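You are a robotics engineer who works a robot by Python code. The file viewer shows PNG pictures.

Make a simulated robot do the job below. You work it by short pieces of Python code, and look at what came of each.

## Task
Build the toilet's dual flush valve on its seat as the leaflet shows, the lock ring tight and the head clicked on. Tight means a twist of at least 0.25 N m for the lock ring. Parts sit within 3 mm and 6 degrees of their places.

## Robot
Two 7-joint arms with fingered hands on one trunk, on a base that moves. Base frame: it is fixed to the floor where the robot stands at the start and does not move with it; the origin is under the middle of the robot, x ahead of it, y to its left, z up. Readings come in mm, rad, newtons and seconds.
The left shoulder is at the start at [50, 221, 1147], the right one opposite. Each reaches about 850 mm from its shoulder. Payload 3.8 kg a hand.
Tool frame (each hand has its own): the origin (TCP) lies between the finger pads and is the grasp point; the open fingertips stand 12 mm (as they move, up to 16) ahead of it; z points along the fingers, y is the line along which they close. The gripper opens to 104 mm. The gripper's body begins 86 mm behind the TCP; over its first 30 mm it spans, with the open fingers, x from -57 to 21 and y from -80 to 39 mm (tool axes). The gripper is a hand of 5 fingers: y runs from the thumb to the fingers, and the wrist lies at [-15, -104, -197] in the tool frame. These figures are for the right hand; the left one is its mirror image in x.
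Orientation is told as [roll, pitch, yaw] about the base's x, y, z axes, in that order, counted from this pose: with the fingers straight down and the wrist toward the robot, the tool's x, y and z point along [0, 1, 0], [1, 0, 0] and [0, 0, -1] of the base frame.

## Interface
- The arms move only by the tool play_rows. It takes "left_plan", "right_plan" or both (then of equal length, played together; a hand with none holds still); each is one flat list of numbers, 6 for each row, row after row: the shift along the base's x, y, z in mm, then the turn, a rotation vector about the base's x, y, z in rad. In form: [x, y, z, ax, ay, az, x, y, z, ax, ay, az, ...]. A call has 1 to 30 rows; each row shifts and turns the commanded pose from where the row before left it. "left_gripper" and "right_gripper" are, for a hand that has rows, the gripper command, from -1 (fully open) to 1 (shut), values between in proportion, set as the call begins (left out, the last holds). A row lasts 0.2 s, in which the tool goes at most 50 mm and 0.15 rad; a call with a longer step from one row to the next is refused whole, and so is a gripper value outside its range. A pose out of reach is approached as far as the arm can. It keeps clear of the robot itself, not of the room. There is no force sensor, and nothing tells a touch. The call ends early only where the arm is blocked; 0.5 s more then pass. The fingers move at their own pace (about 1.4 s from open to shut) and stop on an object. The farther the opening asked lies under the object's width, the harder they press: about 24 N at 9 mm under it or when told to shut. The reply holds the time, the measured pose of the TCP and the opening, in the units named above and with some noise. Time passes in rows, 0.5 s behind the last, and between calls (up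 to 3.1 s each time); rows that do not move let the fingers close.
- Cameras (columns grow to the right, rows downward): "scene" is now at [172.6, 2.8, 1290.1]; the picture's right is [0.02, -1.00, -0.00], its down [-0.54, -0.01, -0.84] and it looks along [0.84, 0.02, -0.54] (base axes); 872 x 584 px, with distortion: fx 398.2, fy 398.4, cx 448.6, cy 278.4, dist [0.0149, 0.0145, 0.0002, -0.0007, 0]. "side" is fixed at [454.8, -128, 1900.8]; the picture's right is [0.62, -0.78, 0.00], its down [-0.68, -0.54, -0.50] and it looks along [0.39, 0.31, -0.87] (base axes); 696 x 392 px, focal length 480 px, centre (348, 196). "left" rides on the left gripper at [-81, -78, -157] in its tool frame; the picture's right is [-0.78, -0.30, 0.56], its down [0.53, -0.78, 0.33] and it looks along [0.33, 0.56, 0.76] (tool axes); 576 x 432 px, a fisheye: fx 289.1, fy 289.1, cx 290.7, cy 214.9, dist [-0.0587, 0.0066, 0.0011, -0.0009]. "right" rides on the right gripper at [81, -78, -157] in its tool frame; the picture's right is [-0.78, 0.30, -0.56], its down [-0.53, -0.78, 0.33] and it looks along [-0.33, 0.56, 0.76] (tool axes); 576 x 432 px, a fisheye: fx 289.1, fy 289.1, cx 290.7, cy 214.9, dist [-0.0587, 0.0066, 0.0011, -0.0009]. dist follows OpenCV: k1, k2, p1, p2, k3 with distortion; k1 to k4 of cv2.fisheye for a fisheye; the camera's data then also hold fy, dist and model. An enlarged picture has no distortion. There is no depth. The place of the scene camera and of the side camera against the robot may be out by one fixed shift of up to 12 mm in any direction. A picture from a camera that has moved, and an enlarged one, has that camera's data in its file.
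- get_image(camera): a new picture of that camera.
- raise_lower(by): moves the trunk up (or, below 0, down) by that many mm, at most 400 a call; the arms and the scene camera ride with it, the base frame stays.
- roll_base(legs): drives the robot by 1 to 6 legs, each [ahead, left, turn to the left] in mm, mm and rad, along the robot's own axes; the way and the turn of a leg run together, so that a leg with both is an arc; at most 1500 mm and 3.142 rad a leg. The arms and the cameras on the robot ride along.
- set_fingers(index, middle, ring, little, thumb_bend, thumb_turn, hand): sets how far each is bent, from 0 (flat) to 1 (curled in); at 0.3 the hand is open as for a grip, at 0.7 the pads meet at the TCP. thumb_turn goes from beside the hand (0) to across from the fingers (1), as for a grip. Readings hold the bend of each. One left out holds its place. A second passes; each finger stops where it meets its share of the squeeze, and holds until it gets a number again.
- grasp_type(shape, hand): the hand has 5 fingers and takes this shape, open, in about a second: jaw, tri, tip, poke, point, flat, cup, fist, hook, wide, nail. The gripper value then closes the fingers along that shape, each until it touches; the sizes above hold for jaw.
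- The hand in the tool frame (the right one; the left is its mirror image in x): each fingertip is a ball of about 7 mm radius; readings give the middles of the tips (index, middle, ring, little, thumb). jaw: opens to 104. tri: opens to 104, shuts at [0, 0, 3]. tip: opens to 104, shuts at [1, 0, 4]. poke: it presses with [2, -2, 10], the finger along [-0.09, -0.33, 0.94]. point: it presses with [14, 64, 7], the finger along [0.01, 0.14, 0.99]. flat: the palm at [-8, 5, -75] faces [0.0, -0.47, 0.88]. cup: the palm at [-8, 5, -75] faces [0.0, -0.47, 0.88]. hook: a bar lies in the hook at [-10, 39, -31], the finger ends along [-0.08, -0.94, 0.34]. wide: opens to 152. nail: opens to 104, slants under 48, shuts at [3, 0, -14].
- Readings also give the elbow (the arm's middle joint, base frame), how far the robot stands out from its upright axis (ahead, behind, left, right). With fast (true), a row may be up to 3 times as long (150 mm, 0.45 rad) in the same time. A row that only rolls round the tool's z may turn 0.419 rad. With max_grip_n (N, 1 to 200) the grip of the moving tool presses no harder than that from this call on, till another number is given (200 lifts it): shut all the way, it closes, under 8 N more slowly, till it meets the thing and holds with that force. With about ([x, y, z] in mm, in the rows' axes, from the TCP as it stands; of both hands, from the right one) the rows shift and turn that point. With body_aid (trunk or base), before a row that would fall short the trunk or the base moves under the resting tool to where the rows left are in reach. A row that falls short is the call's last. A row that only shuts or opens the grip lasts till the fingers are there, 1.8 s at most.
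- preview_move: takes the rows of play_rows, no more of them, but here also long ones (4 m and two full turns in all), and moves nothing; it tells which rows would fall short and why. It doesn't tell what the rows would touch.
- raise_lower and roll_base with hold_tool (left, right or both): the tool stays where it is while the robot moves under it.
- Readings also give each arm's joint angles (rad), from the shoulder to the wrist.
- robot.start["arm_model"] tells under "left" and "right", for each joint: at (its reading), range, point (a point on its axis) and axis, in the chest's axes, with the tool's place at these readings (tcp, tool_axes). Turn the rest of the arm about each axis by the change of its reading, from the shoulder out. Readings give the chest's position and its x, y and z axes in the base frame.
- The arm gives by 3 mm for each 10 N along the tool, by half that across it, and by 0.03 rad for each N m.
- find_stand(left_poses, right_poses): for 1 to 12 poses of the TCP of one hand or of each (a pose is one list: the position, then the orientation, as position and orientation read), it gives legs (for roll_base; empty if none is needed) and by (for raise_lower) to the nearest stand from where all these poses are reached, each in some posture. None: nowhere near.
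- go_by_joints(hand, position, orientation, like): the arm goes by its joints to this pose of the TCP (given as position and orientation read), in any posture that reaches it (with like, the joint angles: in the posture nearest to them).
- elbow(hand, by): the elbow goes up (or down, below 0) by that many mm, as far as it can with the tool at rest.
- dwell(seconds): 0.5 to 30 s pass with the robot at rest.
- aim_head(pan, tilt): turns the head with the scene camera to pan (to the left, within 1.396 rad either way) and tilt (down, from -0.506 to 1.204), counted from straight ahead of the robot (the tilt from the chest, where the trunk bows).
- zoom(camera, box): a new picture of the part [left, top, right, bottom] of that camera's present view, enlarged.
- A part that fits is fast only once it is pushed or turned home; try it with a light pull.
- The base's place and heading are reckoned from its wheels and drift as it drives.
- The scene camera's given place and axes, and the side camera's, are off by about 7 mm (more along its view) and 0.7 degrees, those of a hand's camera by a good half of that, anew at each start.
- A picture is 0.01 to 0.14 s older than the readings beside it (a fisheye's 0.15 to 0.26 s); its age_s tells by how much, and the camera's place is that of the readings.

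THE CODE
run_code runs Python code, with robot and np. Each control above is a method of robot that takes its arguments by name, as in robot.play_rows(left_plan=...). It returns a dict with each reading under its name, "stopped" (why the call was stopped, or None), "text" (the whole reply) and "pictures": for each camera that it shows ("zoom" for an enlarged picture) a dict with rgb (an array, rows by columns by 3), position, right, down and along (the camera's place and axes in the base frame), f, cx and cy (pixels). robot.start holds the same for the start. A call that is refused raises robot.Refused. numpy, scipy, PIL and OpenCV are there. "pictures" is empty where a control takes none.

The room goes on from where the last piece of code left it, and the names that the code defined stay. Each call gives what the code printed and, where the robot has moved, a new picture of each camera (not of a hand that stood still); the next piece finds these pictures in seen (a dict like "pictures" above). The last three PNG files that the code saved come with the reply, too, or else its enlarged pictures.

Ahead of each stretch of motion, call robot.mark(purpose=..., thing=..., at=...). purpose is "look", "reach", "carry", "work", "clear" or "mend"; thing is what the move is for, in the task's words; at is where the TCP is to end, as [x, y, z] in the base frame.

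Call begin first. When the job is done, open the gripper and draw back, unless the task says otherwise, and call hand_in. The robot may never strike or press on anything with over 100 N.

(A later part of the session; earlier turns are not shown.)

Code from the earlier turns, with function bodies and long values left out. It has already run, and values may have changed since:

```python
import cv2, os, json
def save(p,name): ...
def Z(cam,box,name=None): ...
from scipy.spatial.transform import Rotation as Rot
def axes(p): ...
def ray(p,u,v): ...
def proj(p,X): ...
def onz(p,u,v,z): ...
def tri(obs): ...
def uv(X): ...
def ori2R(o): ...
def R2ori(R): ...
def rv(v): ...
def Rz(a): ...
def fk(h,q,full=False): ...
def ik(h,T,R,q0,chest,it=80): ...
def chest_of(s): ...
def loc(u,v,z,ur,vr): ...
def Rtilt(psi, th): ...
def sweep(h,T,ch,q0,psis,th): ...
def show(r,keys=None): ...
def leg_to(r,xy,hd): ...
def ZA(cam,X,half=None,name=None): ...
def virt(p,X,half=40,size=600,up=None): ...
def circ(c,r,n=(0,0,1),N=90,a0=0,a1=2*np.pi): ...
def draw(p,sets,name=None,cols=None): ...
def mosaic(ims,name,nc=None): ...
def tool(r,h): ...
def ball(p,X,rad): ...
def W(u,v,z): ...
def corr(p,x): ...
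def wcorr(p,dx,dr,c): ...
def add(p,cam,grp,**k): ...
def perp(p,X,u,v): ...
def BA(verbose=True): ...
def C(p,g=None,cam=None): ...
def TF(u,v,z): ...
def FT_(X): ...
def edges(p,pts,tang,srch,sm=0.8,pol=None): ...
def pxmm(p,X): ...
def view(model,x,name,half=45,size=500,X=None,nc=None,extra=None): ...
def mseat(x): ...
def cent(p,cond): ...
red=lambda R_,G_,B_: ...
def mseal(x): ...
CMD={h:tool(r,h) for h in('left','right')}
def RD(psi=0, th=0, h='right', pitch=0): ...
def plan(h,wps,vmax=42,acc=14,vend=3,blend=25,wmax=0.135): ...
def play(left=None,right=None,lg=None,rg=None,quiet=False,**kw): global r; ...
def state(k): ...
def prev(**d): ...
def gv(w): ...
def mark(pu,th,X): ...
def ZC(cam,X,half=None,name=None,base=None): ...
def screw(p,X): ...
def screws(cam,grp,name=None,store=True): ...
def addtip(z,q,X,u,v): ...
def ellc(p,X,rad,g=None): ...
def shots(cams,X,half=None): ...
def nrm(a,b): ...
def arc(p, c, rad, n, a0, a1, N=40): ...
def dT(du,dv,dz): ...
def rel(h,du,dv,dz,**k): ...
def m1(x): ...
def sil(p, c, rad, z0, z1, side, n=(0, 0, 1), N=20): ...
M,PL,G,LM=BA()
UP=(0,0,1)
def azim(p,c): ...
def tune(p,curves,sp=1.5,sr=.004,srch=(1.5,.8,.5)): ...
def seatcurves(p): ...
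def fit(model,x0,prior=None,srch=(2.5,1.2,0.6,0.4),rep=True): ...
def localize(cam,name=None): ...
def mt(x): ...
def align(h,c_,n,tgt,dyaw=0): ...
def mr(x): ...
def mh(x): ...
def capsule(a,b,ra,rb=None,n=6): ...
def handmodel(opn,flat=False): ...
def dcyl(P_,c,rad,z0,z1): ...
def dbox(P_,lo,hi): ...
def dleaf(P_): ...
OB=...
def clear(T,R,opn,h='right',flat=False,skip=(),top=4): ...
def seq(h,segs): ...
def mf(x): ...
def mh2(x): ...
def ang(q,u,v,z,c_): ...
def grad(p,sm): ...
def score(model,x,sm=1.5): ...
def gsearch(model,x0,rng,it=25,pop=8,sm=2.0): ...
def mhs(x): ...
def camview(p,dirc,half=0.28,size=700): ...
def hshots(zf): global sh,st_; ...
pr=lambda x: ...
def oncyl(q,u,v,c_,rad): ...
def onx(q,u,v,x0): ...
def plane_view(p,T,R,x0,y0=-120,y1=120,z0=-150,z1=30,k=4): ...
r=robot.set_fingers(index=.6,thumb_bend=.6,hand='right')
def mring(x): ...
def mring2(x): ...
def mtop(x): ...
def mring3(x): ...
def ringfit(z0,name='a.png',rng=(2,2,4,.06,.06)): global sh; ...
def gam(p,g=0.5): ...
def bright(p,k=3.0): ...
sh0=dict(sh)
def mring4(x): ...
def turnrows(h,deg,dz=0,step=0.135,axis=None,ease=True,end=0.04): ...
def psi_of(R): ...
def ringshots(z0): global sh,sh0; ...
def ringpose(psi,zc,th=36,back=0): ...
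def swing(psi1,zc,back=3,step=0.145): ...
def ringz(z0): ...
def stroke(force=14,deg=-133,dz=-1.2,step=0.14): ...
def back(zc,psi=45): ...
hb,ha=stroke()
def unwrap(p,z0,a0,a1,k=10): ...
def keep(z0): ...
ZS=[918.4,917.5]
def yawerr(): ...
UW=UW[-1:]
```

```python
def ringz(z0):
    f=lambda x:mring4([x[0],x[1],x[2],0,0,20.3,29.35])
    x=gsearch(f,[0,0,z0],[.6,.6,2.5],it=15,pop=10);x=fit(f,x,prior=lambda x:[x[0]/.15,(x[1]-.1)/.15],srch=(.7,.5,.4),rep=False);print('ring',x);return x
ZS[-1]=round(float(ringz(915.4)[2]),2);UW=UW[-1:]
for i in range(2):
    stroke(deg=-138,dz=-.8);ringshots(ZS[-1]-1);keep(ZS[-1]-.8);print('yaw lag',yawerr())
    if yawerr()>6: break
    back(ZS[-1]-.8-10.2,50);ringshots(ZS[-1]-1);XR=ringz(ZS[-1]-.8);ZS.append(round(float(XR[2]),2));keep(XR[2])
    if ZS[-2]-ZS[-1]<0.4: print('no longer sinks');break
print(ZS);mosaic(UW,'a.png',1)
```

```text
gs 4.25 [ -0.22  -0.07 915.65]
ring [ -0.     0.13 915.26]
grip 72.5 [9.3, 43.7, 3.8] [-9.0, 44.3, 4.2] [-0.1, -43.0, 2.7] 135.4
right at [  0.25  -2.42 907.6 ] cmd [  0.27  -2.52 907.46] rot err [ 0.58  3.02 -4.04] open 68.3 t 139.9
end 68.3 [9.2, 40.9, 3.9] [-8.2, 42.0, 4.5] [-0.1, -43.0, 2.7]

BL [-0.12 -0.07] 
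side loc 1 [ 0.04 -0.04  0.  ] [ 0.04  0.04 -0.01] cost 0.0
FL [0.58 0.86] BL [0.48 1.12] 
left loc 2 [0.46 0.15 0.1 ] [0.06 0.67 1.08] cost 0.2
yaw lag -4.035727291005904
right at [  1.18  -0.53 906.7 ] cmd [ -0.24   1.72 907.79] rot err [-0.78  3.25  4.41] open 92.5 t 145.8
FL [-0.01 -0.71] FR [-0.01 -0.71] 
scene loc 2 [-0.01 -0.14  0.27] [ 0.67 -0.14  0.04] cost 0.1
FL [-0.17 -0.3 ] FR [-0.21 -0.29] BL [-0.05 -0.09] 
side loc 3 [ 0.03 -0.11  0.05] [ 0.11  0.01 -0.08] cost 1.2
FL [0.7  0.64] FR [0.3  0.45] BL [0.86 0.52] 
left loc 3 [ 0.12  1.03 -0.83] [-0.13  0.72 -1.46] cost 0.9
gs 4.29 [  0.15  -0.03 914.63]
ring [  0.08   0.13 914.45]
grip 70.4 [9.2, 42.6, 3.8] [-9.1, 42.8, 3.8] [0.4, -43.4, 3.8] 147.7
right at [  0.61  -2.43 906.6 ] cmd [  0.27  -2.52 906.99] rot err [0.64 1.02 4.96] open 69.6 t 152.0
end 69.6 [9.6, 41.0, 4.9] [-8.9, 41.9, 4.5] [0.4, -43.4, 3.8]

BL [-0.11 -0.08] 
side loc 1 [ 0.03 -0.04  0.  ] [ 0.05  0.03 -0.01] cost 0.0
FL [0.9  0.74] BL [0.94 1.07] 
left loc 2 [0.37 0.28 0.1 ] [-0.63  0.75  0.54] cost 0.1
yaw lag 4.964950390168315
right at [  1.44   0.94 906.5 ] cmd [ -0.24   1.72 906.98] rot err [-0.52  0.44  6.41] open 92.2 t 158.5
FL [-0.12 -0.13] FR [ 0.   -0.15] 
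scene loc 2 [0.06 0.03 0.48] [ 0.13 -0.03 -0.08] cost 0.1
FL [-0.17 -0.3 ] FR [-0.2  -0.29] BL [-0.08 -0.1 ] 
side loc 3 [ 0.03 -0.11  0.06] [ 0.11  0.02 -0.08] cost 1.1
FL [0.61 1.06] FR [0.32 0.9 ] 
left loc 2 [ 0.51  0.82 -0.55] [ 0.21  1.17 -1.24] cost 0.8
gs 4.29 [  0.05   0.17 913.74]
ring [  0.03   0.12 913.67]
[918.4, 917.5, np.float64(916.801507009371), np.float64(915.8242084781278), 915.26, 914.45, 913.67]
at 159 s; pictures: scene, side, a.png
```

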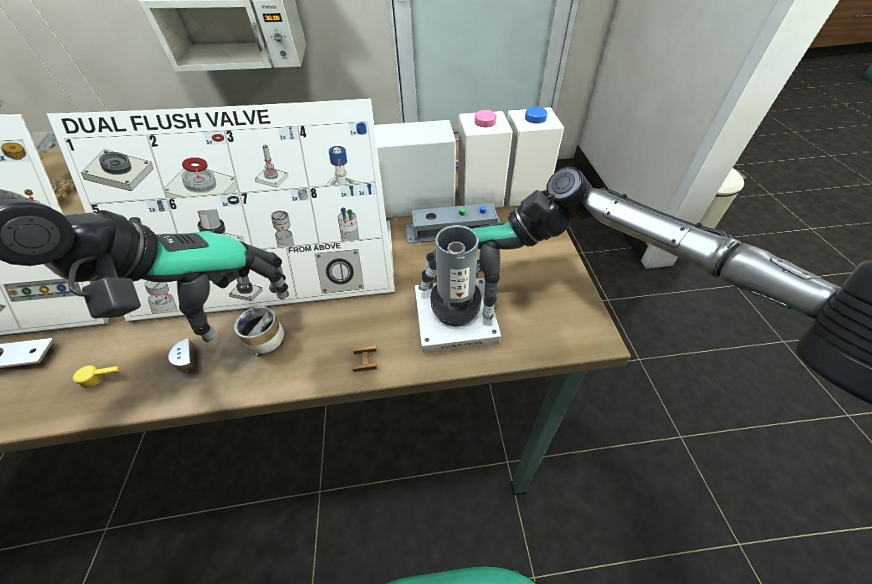

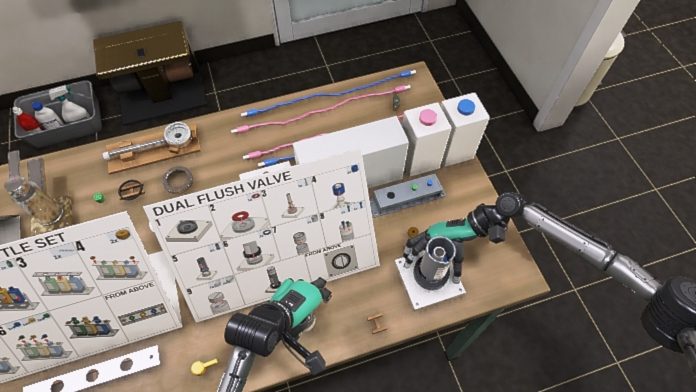

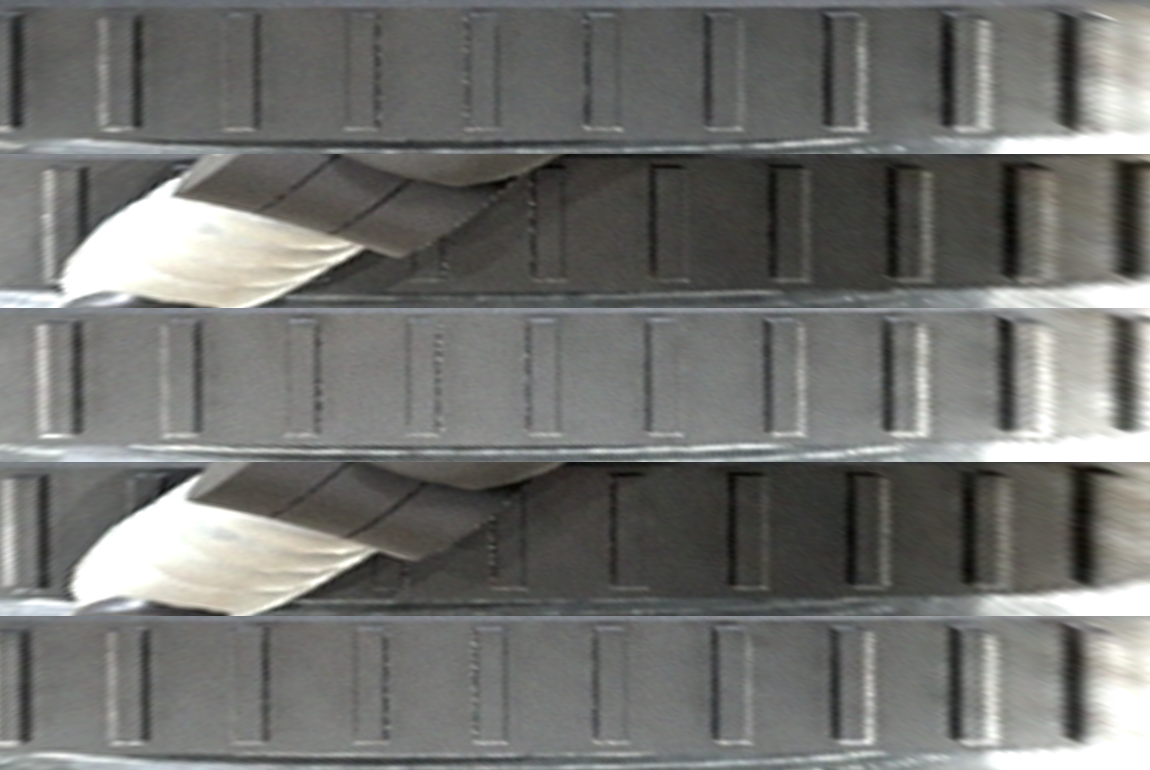

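```python
UW=UW[-1:]
hb,ha=stroke(deg=-138,dz=-.8);ringshots(ZS[-1]-1);keep(ZS[-1]-.8);print('yaw lag',yawerr())
mosaic(UW,'a.png',1);mosaic([gam(hb,.6)['rgb'],gam(ha,.6)['rgb'],virt(gam(sh0['left'],.6),TF(0,0,905),55,576)['rgb']],'b.png',3)
```

```text
grip 71.7 [8.0, 43.2, 4.0] [-9.1, 43.0, 3.9] [-0.1, -42.6, 2.7] 159.8
right at [ -0.53  -3.62 906.5 ] cmd [  0.27  -2.52 906.18] rot err [1.61 2.06 1.96] open 69.2 t 164.3
end 69.2 [9.1, 42.1, 4.0] [-9.6, 42.1, 3.9] [-1.0, -43.8, 3.5]

BL [-0.11 -0.08] 
side loc 1 [ 0.03 -0.04  0.  ] [ 0.05  0.03 -0.01] cost 0.0
FL [1.17 0.59] BL [1.27 0.76] 
left loc 2 [ 0.2   0.59 -0.29] [-1.1   0.31  0.21] cost 0.3
yaw lag 1.9636091433166847
at 164 s; pictures: scene, right, side, a.png, b.png
```

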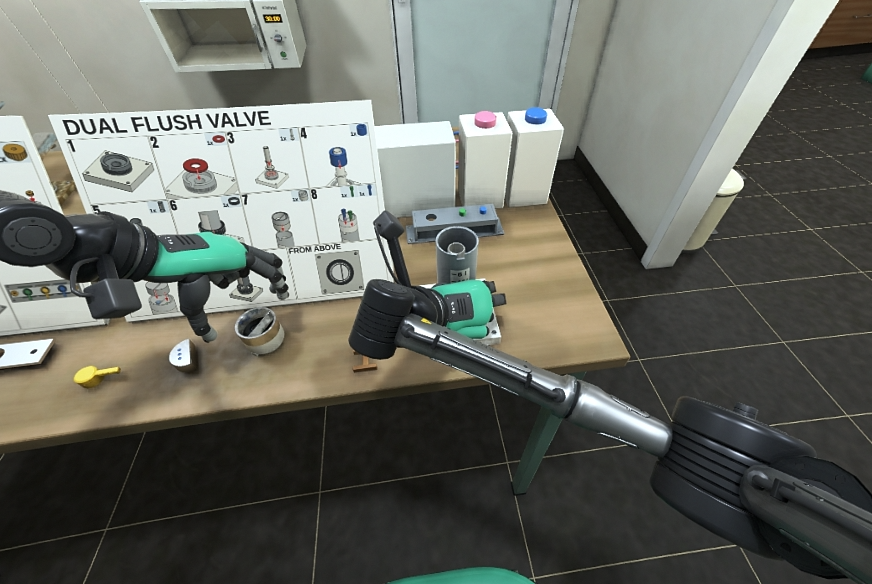

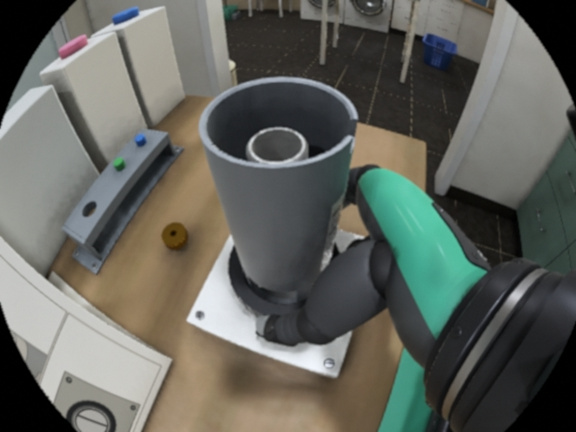

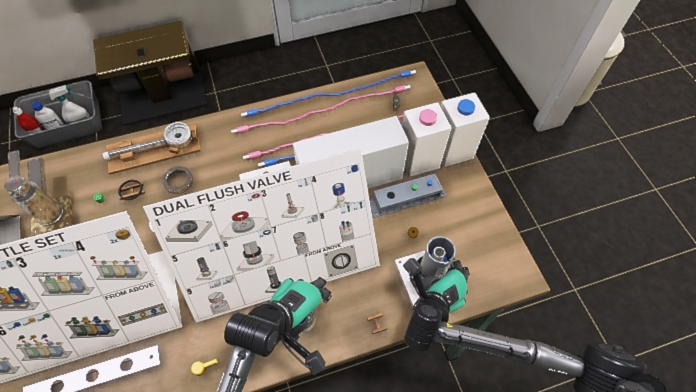

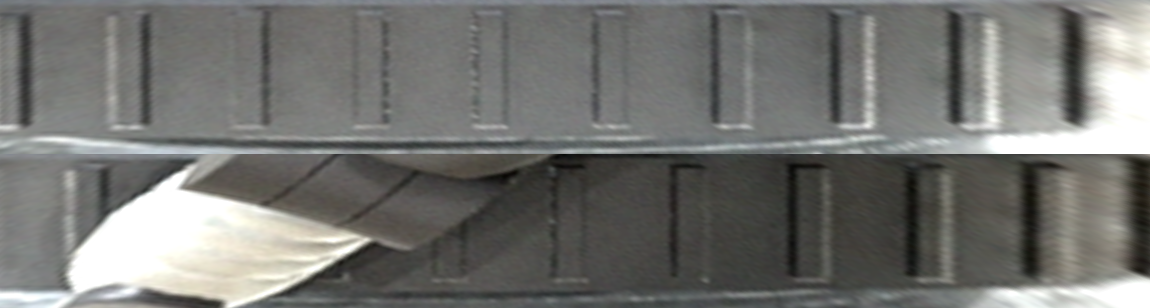

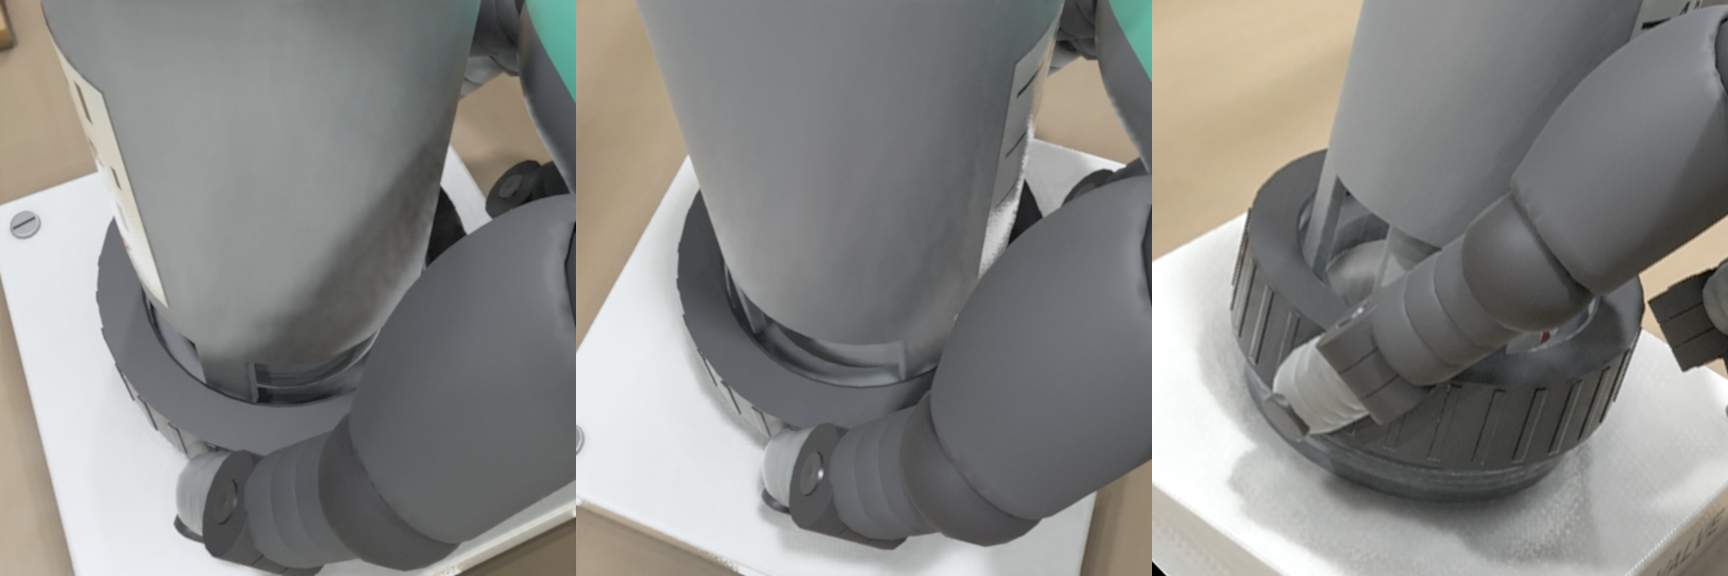

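```python
UW=UW[-1:]
back(ZS[-1]-.8-10.2,50);ringshots(ZS[-1]-1);XR=ringz(ZS[-1]-.8);ZS.append(round(float(XR[2]),2));keep(XR[2]);print(ZS[-3:],r['right_joint angles'])
if ZS[-2]-ZS[-1]>0.5:
    hb,ha=stroke(deg=-138,dz=-.7);ringshots(ZS[-1]-1);keep(ZS[-1]-.8);print('yaw lag',yawerr())
    mosaic([gam(hb,.6)['rgb'],gam(ha,.6)['rgb'],virt(gam(sh0['left'],.6),TF(0,0,905),55,576)['rgb']],'b.png',3)
mosaic(UW,'a.png',1)
```

```text
right at [  1.42   0.22 906.9 ] cmd [ -0.24   1.72 906.2 ] rot err [-4.6   6.47  1.42] open 92.7 t 170.2
FL [-0.07 -0.1 ] FR [-0.1  -0.19] 
scene loc 2 [ 0.02 -0.03 -0.03] [ 0.15 -0.01 -0.56] cost 0.0
FL [-0.17 -0.3 ] FR [-0.21 -0.29] BL [-0.1 -0.1] 
side loc 3 [ 0.03 -0.11  0.06] [ 0.11  0.02 -0.08] cost 1.1
FL [0.71 1.09] FR [0.49 0.93] BL [0.8  1.04] 
left loc 3 [ 0.49  0.86 -0.82] [-0.15  0.75 -0.89] cost 0.8
gs 4.18 [  0.14   0.05 912.97]
ring [  0.     0.11 913.08]
[914.45, 913.67, 913.08] [1.054, 0.627, -1.271, 1.185, 2.051, -1.026, -0.49]
grip 72.6 [9.0, 42.9, 3.8] [-8.9, 42.8, 3.7] [0.1, -43.0, 3.0] 171.5
right at [  1.38  -3.83 906.5 ] cmd [  0.27  -2.52 905.5 ] rot err [-0.28 -1.01  4.97] open 69.9 t 175.9
end 69.9 [8.8, 42.8, 4.1] [-9.0, 42.2, 4.4] [-0.3, -43.9, 3.4]

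BL [-0.11 -0.08] 
side loc 1 [ 0.03 -0.04  0.  ] [ 0.05  0.03 -0.01] cost 0.0
FL [-1.49 -0.79] BL [-1.53 -0.85] 
left loc 2 [-0.23 -0.89  0.63] [ 1.19 -0.03 -0.56] cost 0.6
yaw lag 4.9651320096250355
at 176 s; pictures: scene, side, b.png, a.png
```

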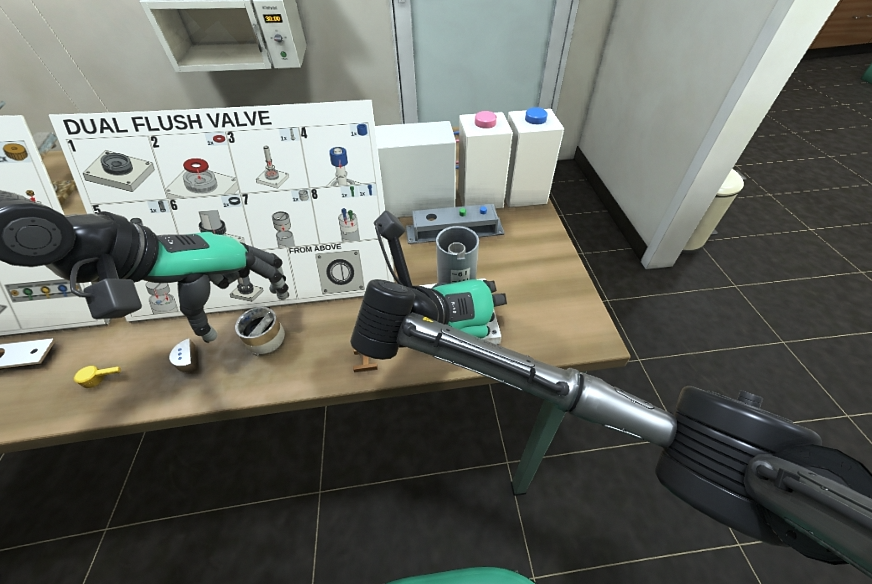

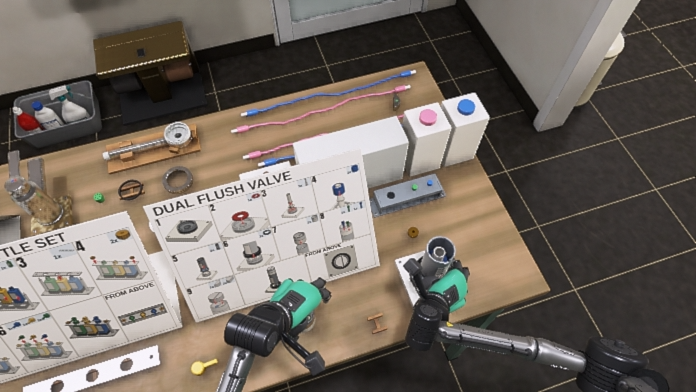

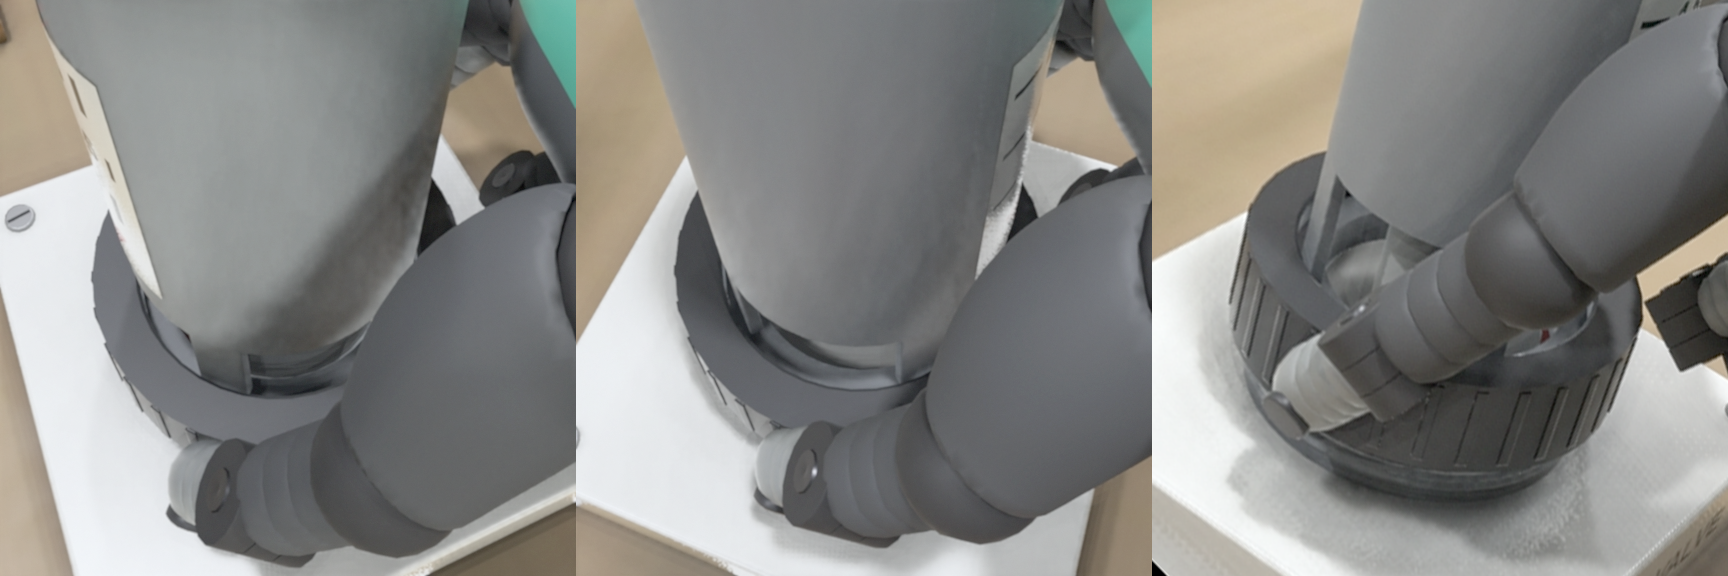

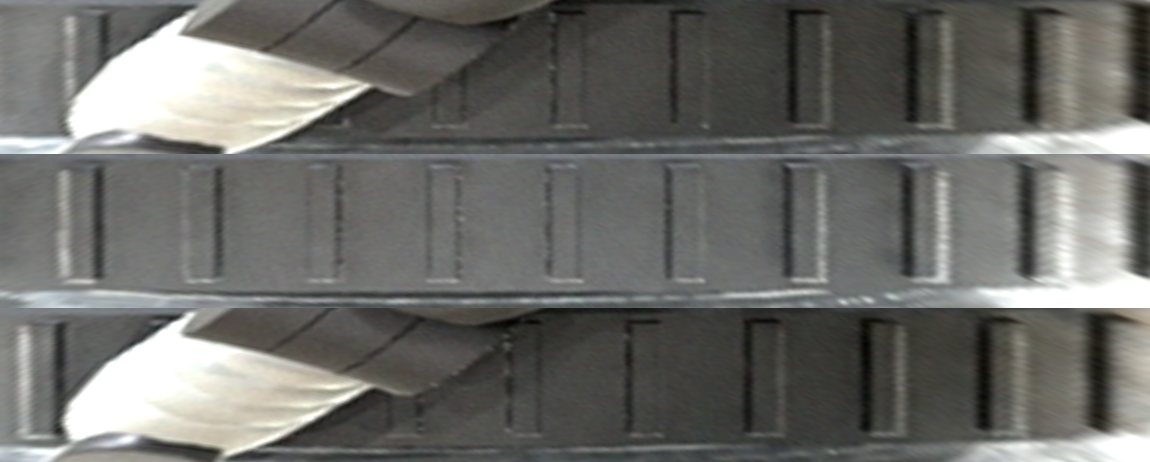

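```python
UW=UW[-1:]
back(ZS[-1]-.8-10.2,50);ringshots(ZS[-1]-1);XR=ringz(ZS[-1]-.8);ZS.append(round(float(XR[2]),2));keep(XR[2]);print(ZS[-3:],r['right_joint angles'])
if ZS[-2]-ZS[-1]>0.5:
    hb,ha=stroke(deg=-70,dz=-.3);ringshots(ZS[-1]-1);keep(ZS[-1]-.4);print('yaw lag',yawerr())
    mosaic([gam(hb,.6)['rgb'],gam(ha,.6)['rgb'],virt(gam(sh0['left'],.6),TF(0,0,905),55,576)['rgb']],'b.png',3)
mosaic(UW,'a.png',1)
```

```text
right at [  1.51   1.57 906.5 ] cmd [ -0.24   1.72 905.61] rot err [-0.14  4.02  5.41] open 92.6 t 181.6
FL [ 0.1  -0.16] FR [ 0.07 -0.24] 
scene loc 2 [-0.04 -0.04 -0.01] [ 0.18 -0.2  -0.46] cost 0.0
FL [-0.17 -0.3 ] FR [-0.21 -0.29] BL [-0.09 -0.11] 
side loc 3 [ 0.03 -0.11  0.06] [ 0.11  0.02 -0.08] cost 1.0
FL [-1.96  0.18] FR [-2.96 -0.04] BL [-2.12 -0.41] 
left loc 3 [ 0.35 -0.32 -0.67] [ 2.3  -0.2  -1.66] cost 1.0
gs 4.39 [ -0.05   0.19 912.2 ]
ring [  0.05   0.12 912.24]
[913.67, 913.08, 912.24] [1.052, 0.625, -1.271, 1.183, 2.046, -1.028, -0.494]
grip 70.5 [9.0, 43.5, 4.2] [-8.9, 44.5, 4.5] [-0.2, -42.1, 3.3] 182.9
right at [  9.41  -4.19 908.2 ] cmd [  1.48  -0.26 905.31] rot err [-1.1  -3.13 21.14] open 66.5 t 185.6
end 66.5 [8.6, 41.8, 4.1] [-9.4, 40.2, 3.0] [-5.9, -41.5, 2.2]
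FL [-0.23 -0.13] BL [-0.25  0.14] 
scene loc 2 [-0.03 -0.29  0.67] [-0.52  0.35 -0.01] cost 0.4
FL [-0.17 -0.3 ] BL [-0.1  -0.09] 
side loc 2 [ 0.03 -0.09  0.06] [ 0.09  0.02 -0.03] cost 0.9
FL [-1.99 -0.15] FR [-3.2 -0.4] BL [-2.31 -0.96] 
left loc 3 [ 0.16 -0.13 -0.76] [ 2.88 -0.95 -1.56] cost 1.4
yaw lag 21.141380972407205
at 186 s; pictures: scene, right, side, b.png, a.png
```

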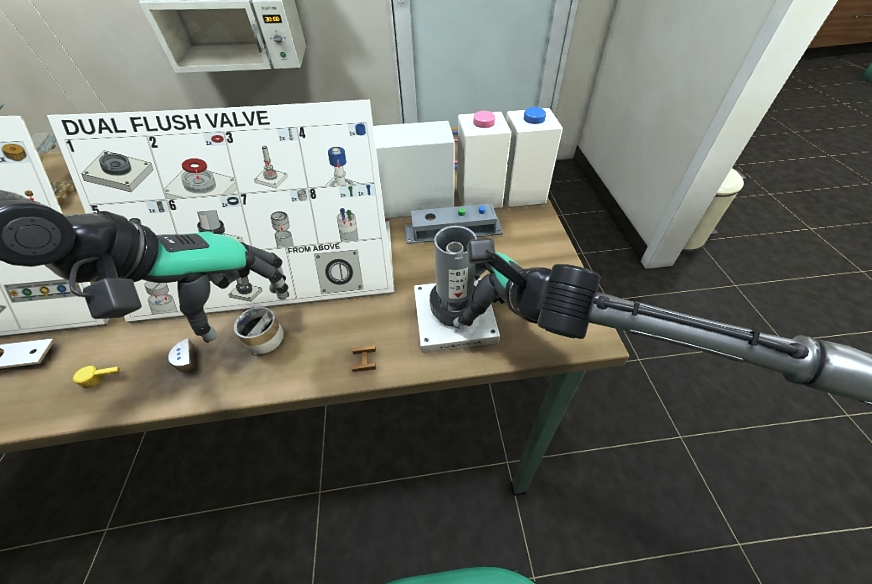

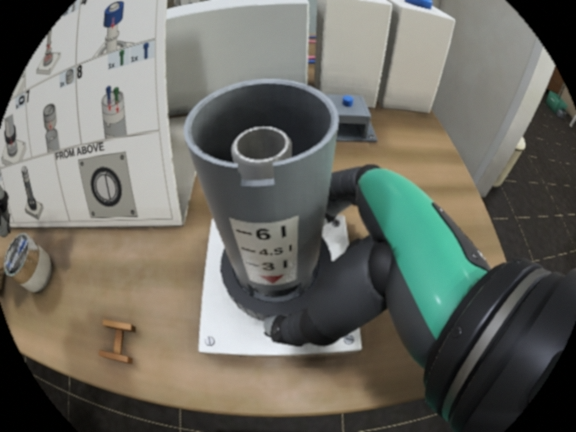

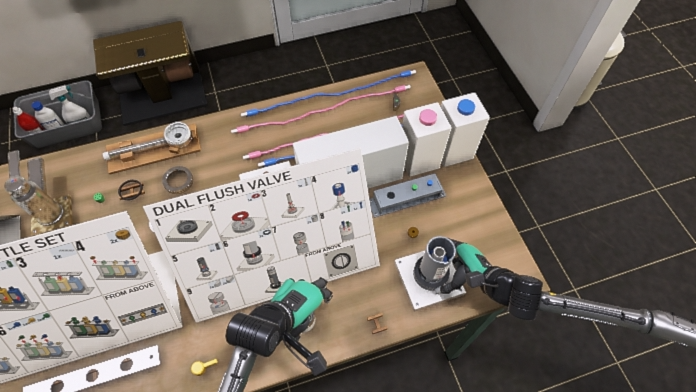

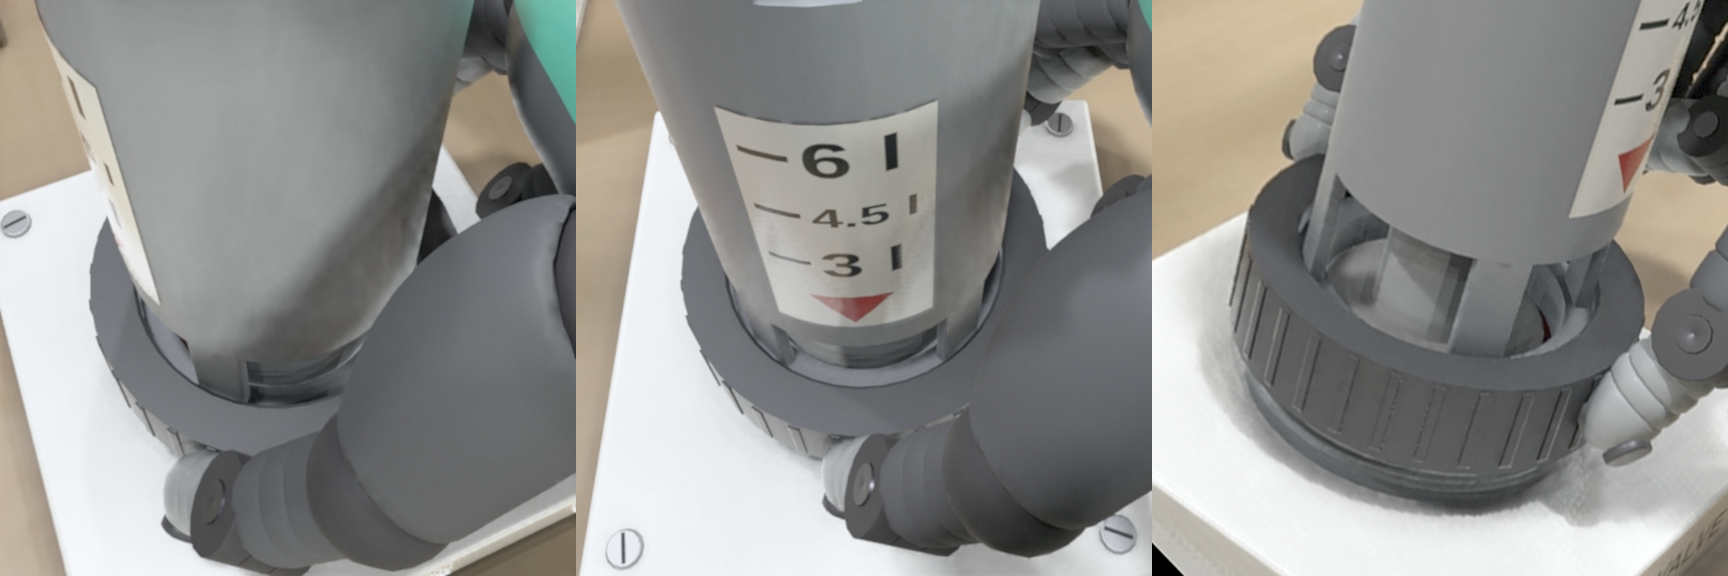

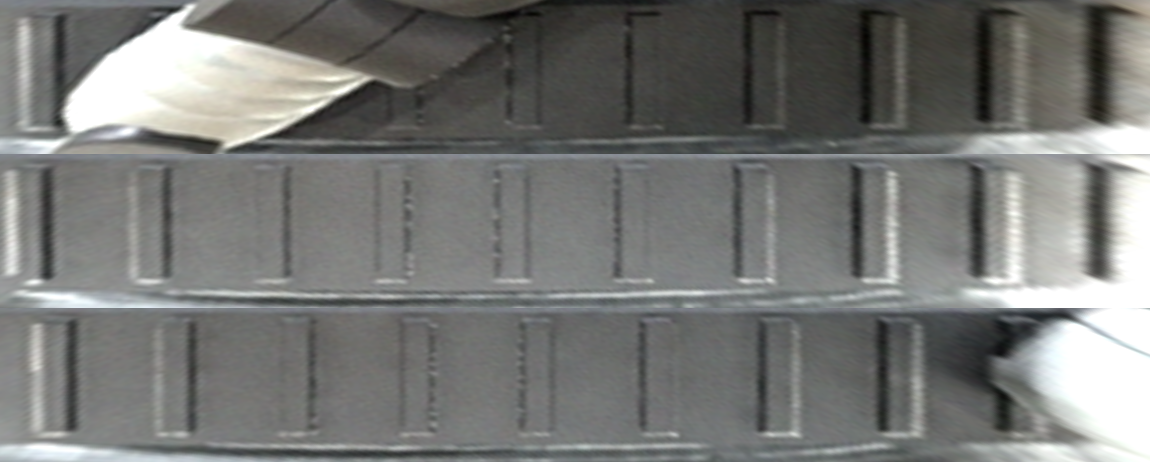

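```python
ph0=UW[-1]
mark('clear','lock ring',TF(170,110,1030))
play(right=np.zeros((1,6)),rg=gv(96))
ringshots(912);keep(912);print(ringz(912))
hv=np.cross([0,0,1.],CMD['right'][1][:,1])
HDc=TF(-295.5,-2,909)
rp=plan('right',[(CMD['right'][0]-hv*75+[0,0,30],None),(TF(170,110,1030),RD(45))],vmax=38,acc=12,blend=30);prev(right=rp)
lp=plan('left',[(HDc+[0,0,35],RD(-40))],vmax=20,acc=8)
play(left=lp,right=rp,lg=gv(78),rg=gv(50))
ringshots(912);keep(912);mosaic(UW[-3:],'a.png',1)
s2=shots(['left','scene','side'],HDc-[0,0,20],{'left':80})
mosaic([virt(p,HDc-[0,0,20],48,600)['rgb'] for p in s2.values()],'b.png',3)
```

```text
right at [  3.72  -0.81 907.2 ] cmd [  1.48  -0.26 905.31] rot err [1.85 2.18 6.14] open 96.1 t 187.3
FL [ 0.02 -0.14] BL [-0.05  0.15] 
scene loc 2 [-0.16 -0.29  0.7 ] [-0.59  0.24  0.46] cost 0.5
FL [-0.16 -0.3 ] BL [-0.1  -0.09] 
side loc 2 [ 0.03 -0.09  0.06] [ 0.09  0.02 -0.03] cost 0.8
FL [-0.96  1.82] BL [-0.9   1.73] 
left loc 2 [ 0.83 -0.19 -1.02] [0.93 2.03 0.11] cost 0.9
gs 4.14 [  0.12   0.11 911.91]
ring [  0.08   0.05 912.03]
[  0.08   0.05 912.03]
every row is in reach
right fingertips at the last pose, as now bent (base frame): [[1029.0, 35.0, 1028.0], [1045.0, 40.0, 1028.0], [1076.0, -16.0, 1088.0], [1087.0, -17.0, 1095.0], [1063.0, -71.0, 1029.0]]
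left at [-296.6    -3.55  943.9 ] cmd [-295.5   -2.   944. ] rot err [-1.28 -1.53  2.21] open 76.7 t 190.6
right at [ 173.59  110.39 1031.1 ] cmd [ 170.  110. 1030.] rot err [-4.24  1.41  0.67] open 49.8 t 190.6
FL [-0.06 -0.2 ] FR [-0.03 -0.24] BL [-0.12  0.05] BR [-0.03 -0.05] 
scene loc 4 [-0.29 -0.4   0.66] [-0.56  0.51 -0.35] cost 0.5
FL [-0.17 -0.3 ] FR [-0.2  -0.28] BL [-0.1  -0.09] 
side loc 3 [ 0.03 -0.11  0.06] [ 0.11  0.02 -0.08] cost 1.1
FL [-0.34  1.52] FR [-1.    1.48] BL [-0.35  1.26] 
left loc 3 [ 0.46  0.78 -1.08] [ 1.05  1.7  -0.56] cost 1.1
FL [-0.34  1.52] FR [-0.89  1.52] BL [-0.35  1.26] 
left loc 3 [ 0.44  0.68 -1.13] [ 0.86  1.54 -0.2 ] cost 0.9
FL [-0.06 -0.2 ] FR [-0.03 -0.24] BL [-0.12  0.05] BR [-0.03 -0.04] 
scene loc 4 [-0.3  -0.4   0.65] [-0.56  0.52 -0.36] cost 0.6
FL [-0.17 -0.3 ] FR [-0.19 -0.29] BL [-0.1  -0.09] 
side loc 3 [ 0.03 -0.11  0.06] [ 0.11  0.02 -0.08] cost 1.1
at 191 s; pictures: scene, right, left, side, a.png, b.png
```

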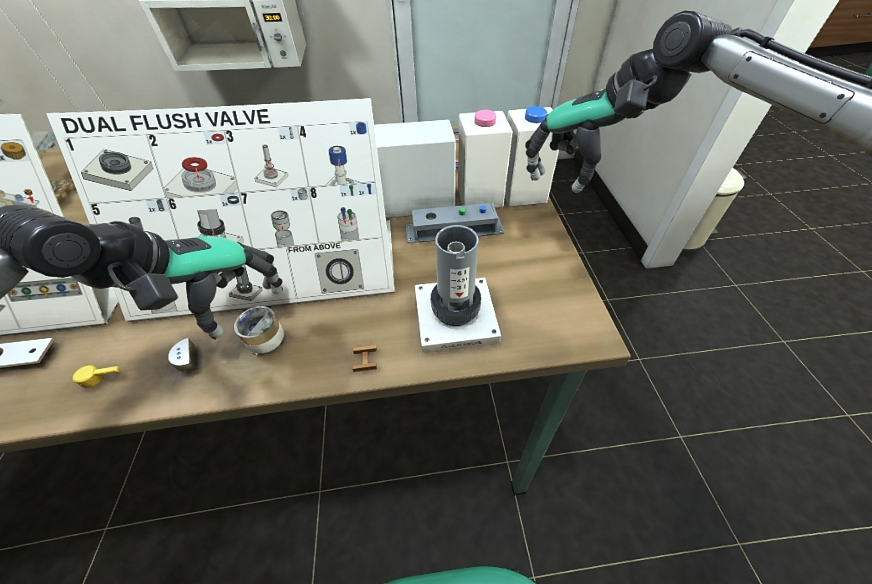

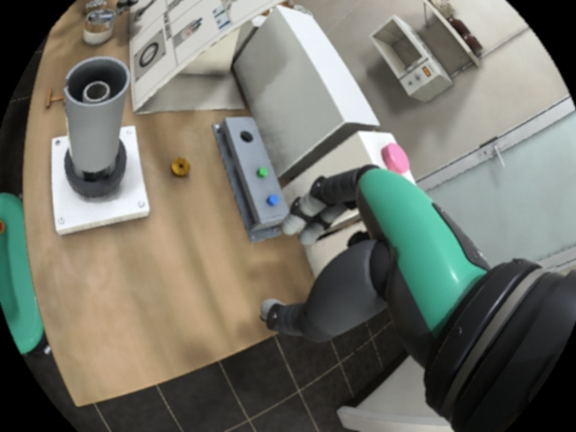

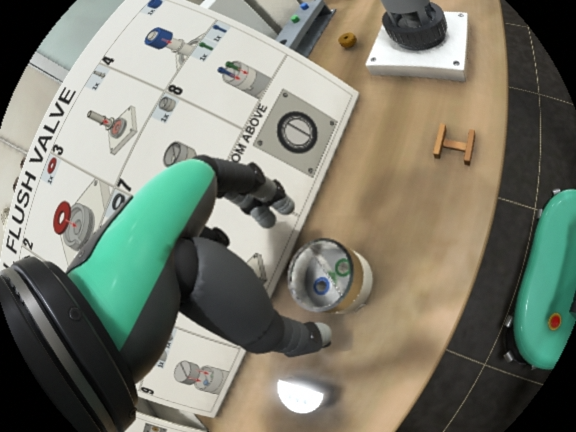

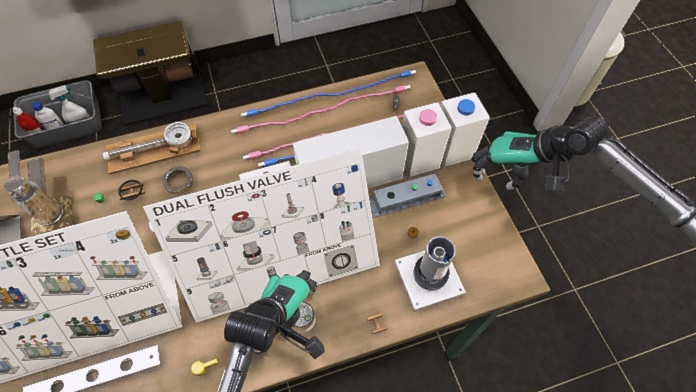

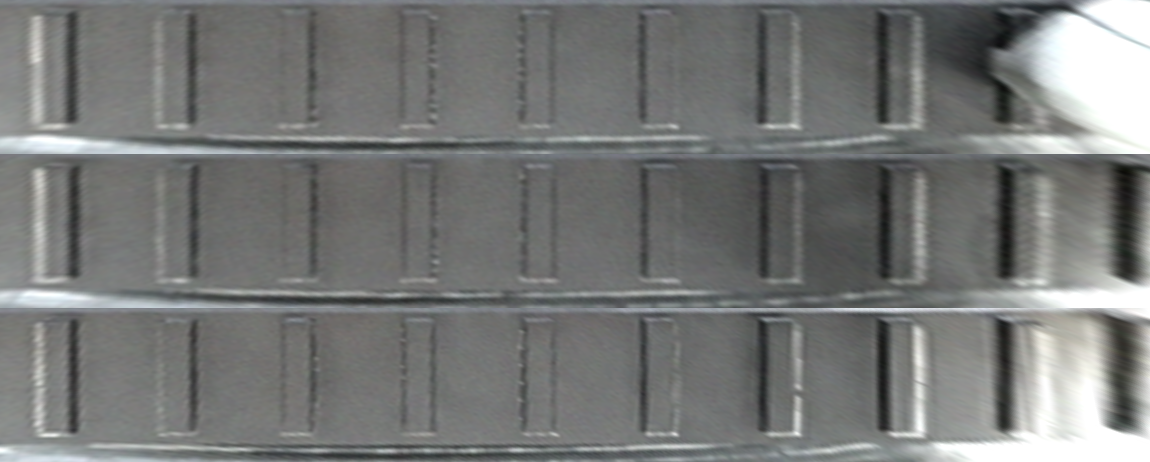

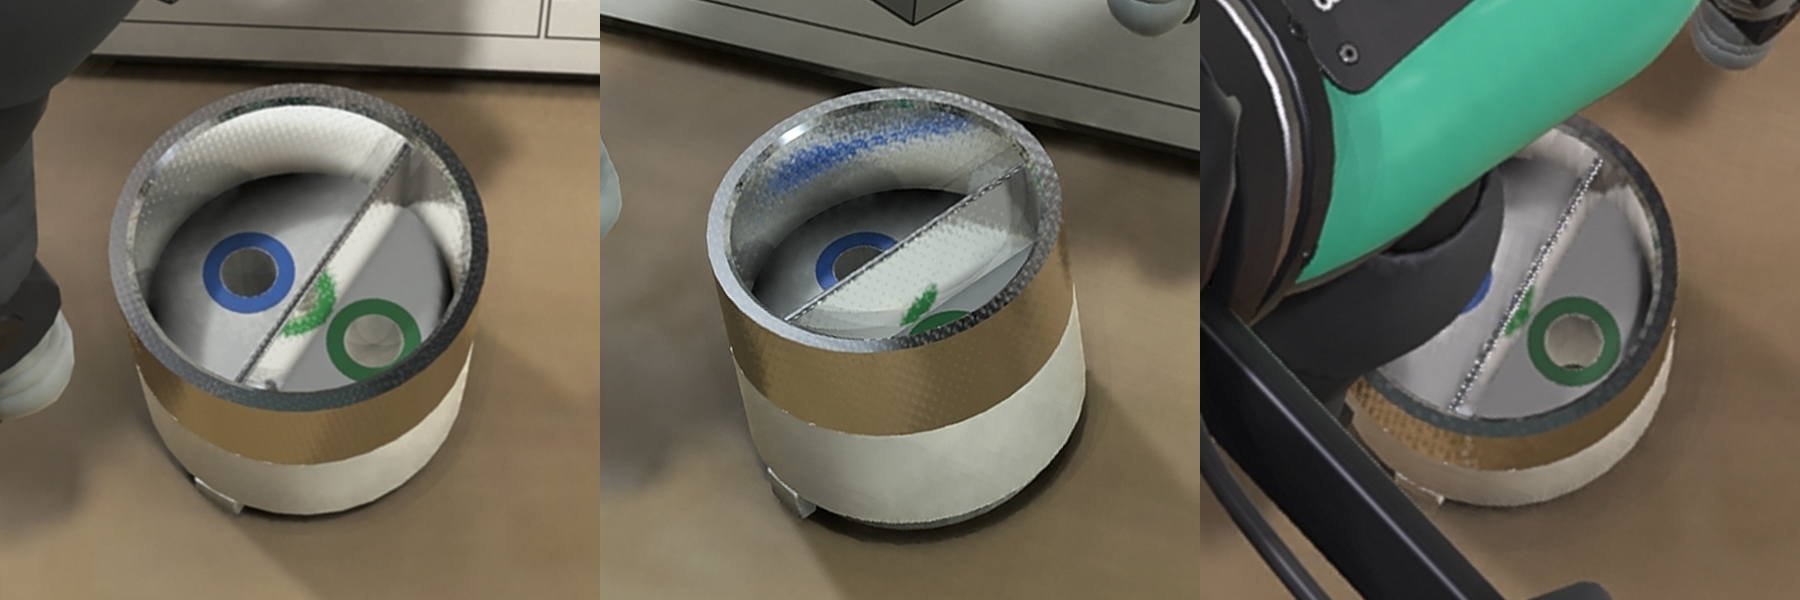

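```python
qh=[virt(p,HDc-[0,0,20],48,600) for p in s2.values()]
X,e=tri([(qh[0],299,247),(qh[1],284,220)]);print(FT_(X),e)
Xb_,e=tri([(qh[0],249,272),(qh[1],259,267)]);print(FT_(Xb_),e)
Xg_,e=tri([(qh[0],374,342),(qh[2],374,342)]);print(FT_(Xg_),e)
def mhd(x):
    o=[];c_=TF(*x[:3]);b_=TF(x[6],x[7],x[10]);g_=TF(x[8],x[9],x[10])
    for k,p in s2.items():
        a_=azim(p,c_)
        if k!='side': o+=[(p,circ(c_,x[3])),(p,arc(p,c_-[0,0,x[4]],x[3],UP,a_-70,a_+70,40)),(p,arc(p,c_-[0,0,x[5]],x[3],UP,a_-20,a_+70,40))]
        else: o+=[(p,arc(p,c_,x[3],UP,a_-20,a_+140,50)),(p,circ(g_,x[11],N=40))]
    p=s2['left'];o+=[(p,circ(b_,x[11],N=40)),(p,arc(p,g_,x[11],UP,0,250,30))]
    p=s2['scene'];o+=[(p,arc(p,b_,x[11],UP,90,220,20))]
    return o
x=fit(mhd,[*FT_(X),28,18,38,*FT_(Xb_)[:2],*FT_(Xg_)[:2],FT_(Xb_)[2],7.5],srch=(2.5,1.5,.8,.5));print(x);XHD=x
view(mhd,x,'a.png',half=48,size=600,X=HDc-[0,0,20])
d=x[8:10]-x[6:8];print('b->g',np.hypot(*d),np.degrees(np.arctan2(d[1],d[0])),np.hypot(*(x[6:8]-x[:2])),np.hypot(*(x[8:10]-x[:2])))
for q,u,v in [(qh[0],195,479),(qh[0],240,507),(qh[1],170,469),(qh[1],213,512)]: print(oncyl(q,u,v,TF(*x[:3]),x[3]))
for q,u,v in [(qh[0],408,144),(qh[0],240,382),(qh[2],400,160),(qh[2],252,408)]: print(FT_(onz(q,u,v,x[2]-1))-x[:3])
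```

```text
[-294.9    -3.82  909.74] [0.3, 0.3]
[-304.04    1.72  890.33] [0.2, 0.2]
[-283.48   -8.87  889.08] [0.1, 0.1]
fit med [(0.06, 82), (0.05, 33), (0.03, 36), (0.05, 84), (0.03, 39), (0.02, 36), (0.06, 40), (0.04, 34), (0.03, 35), (0.04, 28), (0.02, 19)]
[-295.42   -2.4   909.42   27.92   19.97   41.96 -304.1     2.18 -283.62   -8.95  889.9     7.45]
b->g 23.314313544145143 -28.524970154404365 9.819543976553625 13.496007065242559
(array([-312.08,  -24.81,  866.44]), np.float64(-126.63185012000461))
(array([-304.24,  -28.89,  865.36]), np.float64(-108.4250789928519))
(array([-311.33,  -25.34,  867.47]), np.float64(-124.74483506439125))
(array([-302.12,  -29.51,  864.87]), np.float64(-103.88330885520597))
[15.78 18.06 -1.  ]
[ -6.54 -23.33  -1.  ]
[15.59 17.88 -1.  ]
[ -7.09 -23.08  -1.  ]
at 191 s; pictures: a.png
```

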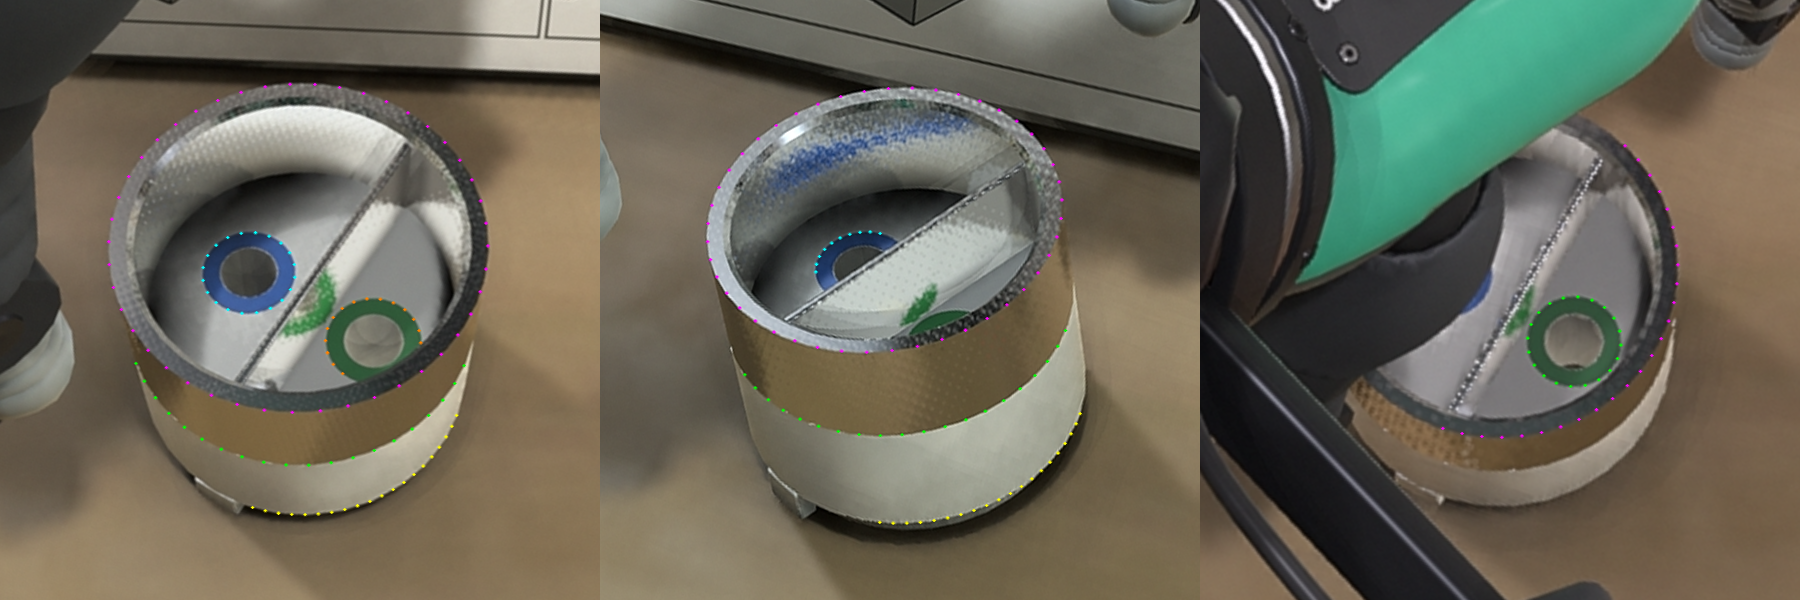

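```python
HDc=TF(*XHD[:3]);g=HDc+dT(.5,1.8,-14)
mark('reach','head',g)
play(left=plan('left',[(g,RD(-40))],vmax=20,acc=10),lg=gv(72))
play(left=np.zeros((1,6)),lg=1,max_grip_n=16);print(r['left_fingertips'])
if 42<r['left_opening']<58:
    mark('carry','head',TF(0,0,1058))
    RL=RD(-40+28.4)
    rows=plan('left',[(g+dT(30,-10,150),RD(-34)),(TF(0,1,1105),RL),(TF(0,1,1082),RL)],vmax=38,acc=10,blend=60);prev(left=rows)
    OB['housing']=lambda P_:dcyl(P_,(0,0),28,890,1030)
    p0=CMD['left'][0];print([tuple(np.round(FT_(p0+s))) for s in np.cumsum(rows[:,:3],0)])
```

```text
left at [-294.44   -0.05  896.6 ] cmd [-294.92   -0.6   895.42] rot err [-1.28 -1.53  2.21] open 70.9 t 191.9
left at [-294.61   -0.16  896.6 ] cmd [-294.92   -0.6   895.42] rot err [-1.28 -1.53  2.21] open 50.7 t 193.2
[[-9.3, 31.8, 3.4], [9.0, 31.5, 4.3], [25.4, -7.5, -55.5], [36.0, -8.2, -62.5], [0.0, -33.9, 3.0]]
every row is in reach
left fingertips at the last pose, as now bent (base frame): [[876.0, 0.0, 1078.0], [863.0, 12.0, 1078.0], [824.0, -5.0, 1138.0], [815.0, 2.0, 1144.0], [823.0, -41.0, 1079.0]]
[(np.float64(-294.0), np.float64(-1.0), np.float64(902.0)), (np.float64(-290.0), np.float64(-2.0), np.float64(918.0)), (np.float64(-285.0), np.float64(-4.0), np.float64(944.0)), (np.float64(-278.0), np.float64(-6.0), np.float64(979.0)), (np.float64(-268.0), np.float64(-8.0), np.float64(1012.0)), (np.float64(-250.0), np.float64(-9.0), np.float64(1037.0)), (np.float64(-223.0), np.float64(-9.0), np.float64(1054.0)), (np.float64(-188.0), np.float64(-7.0), np.float64(1063.0)), (np.float64(-153.0), np.float64(-6.0), np.float64(1071.0)), (np.float64(-117.0), np.float64(-4.0), np.float64(1079.0)), (np.float64(-81.0), np.float64(-3.0), np.float64(1087.0)), (np.float64(-45.0), np.float64(-1.0), np.float64(1095.0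)), (np.float64(-14.0), np.float64(0.0), np.float64(1102.0)), (np.float64(-0.0), np.float64(1.0), np.float64(1097.0)), (np.float64(0.0), np.float64(1.0), np.float64(1085.0)), (np.float64(0.0), np.float64(1.0), np.float64(1082.0))]
at 193 s; pictures: scene, left, side
```

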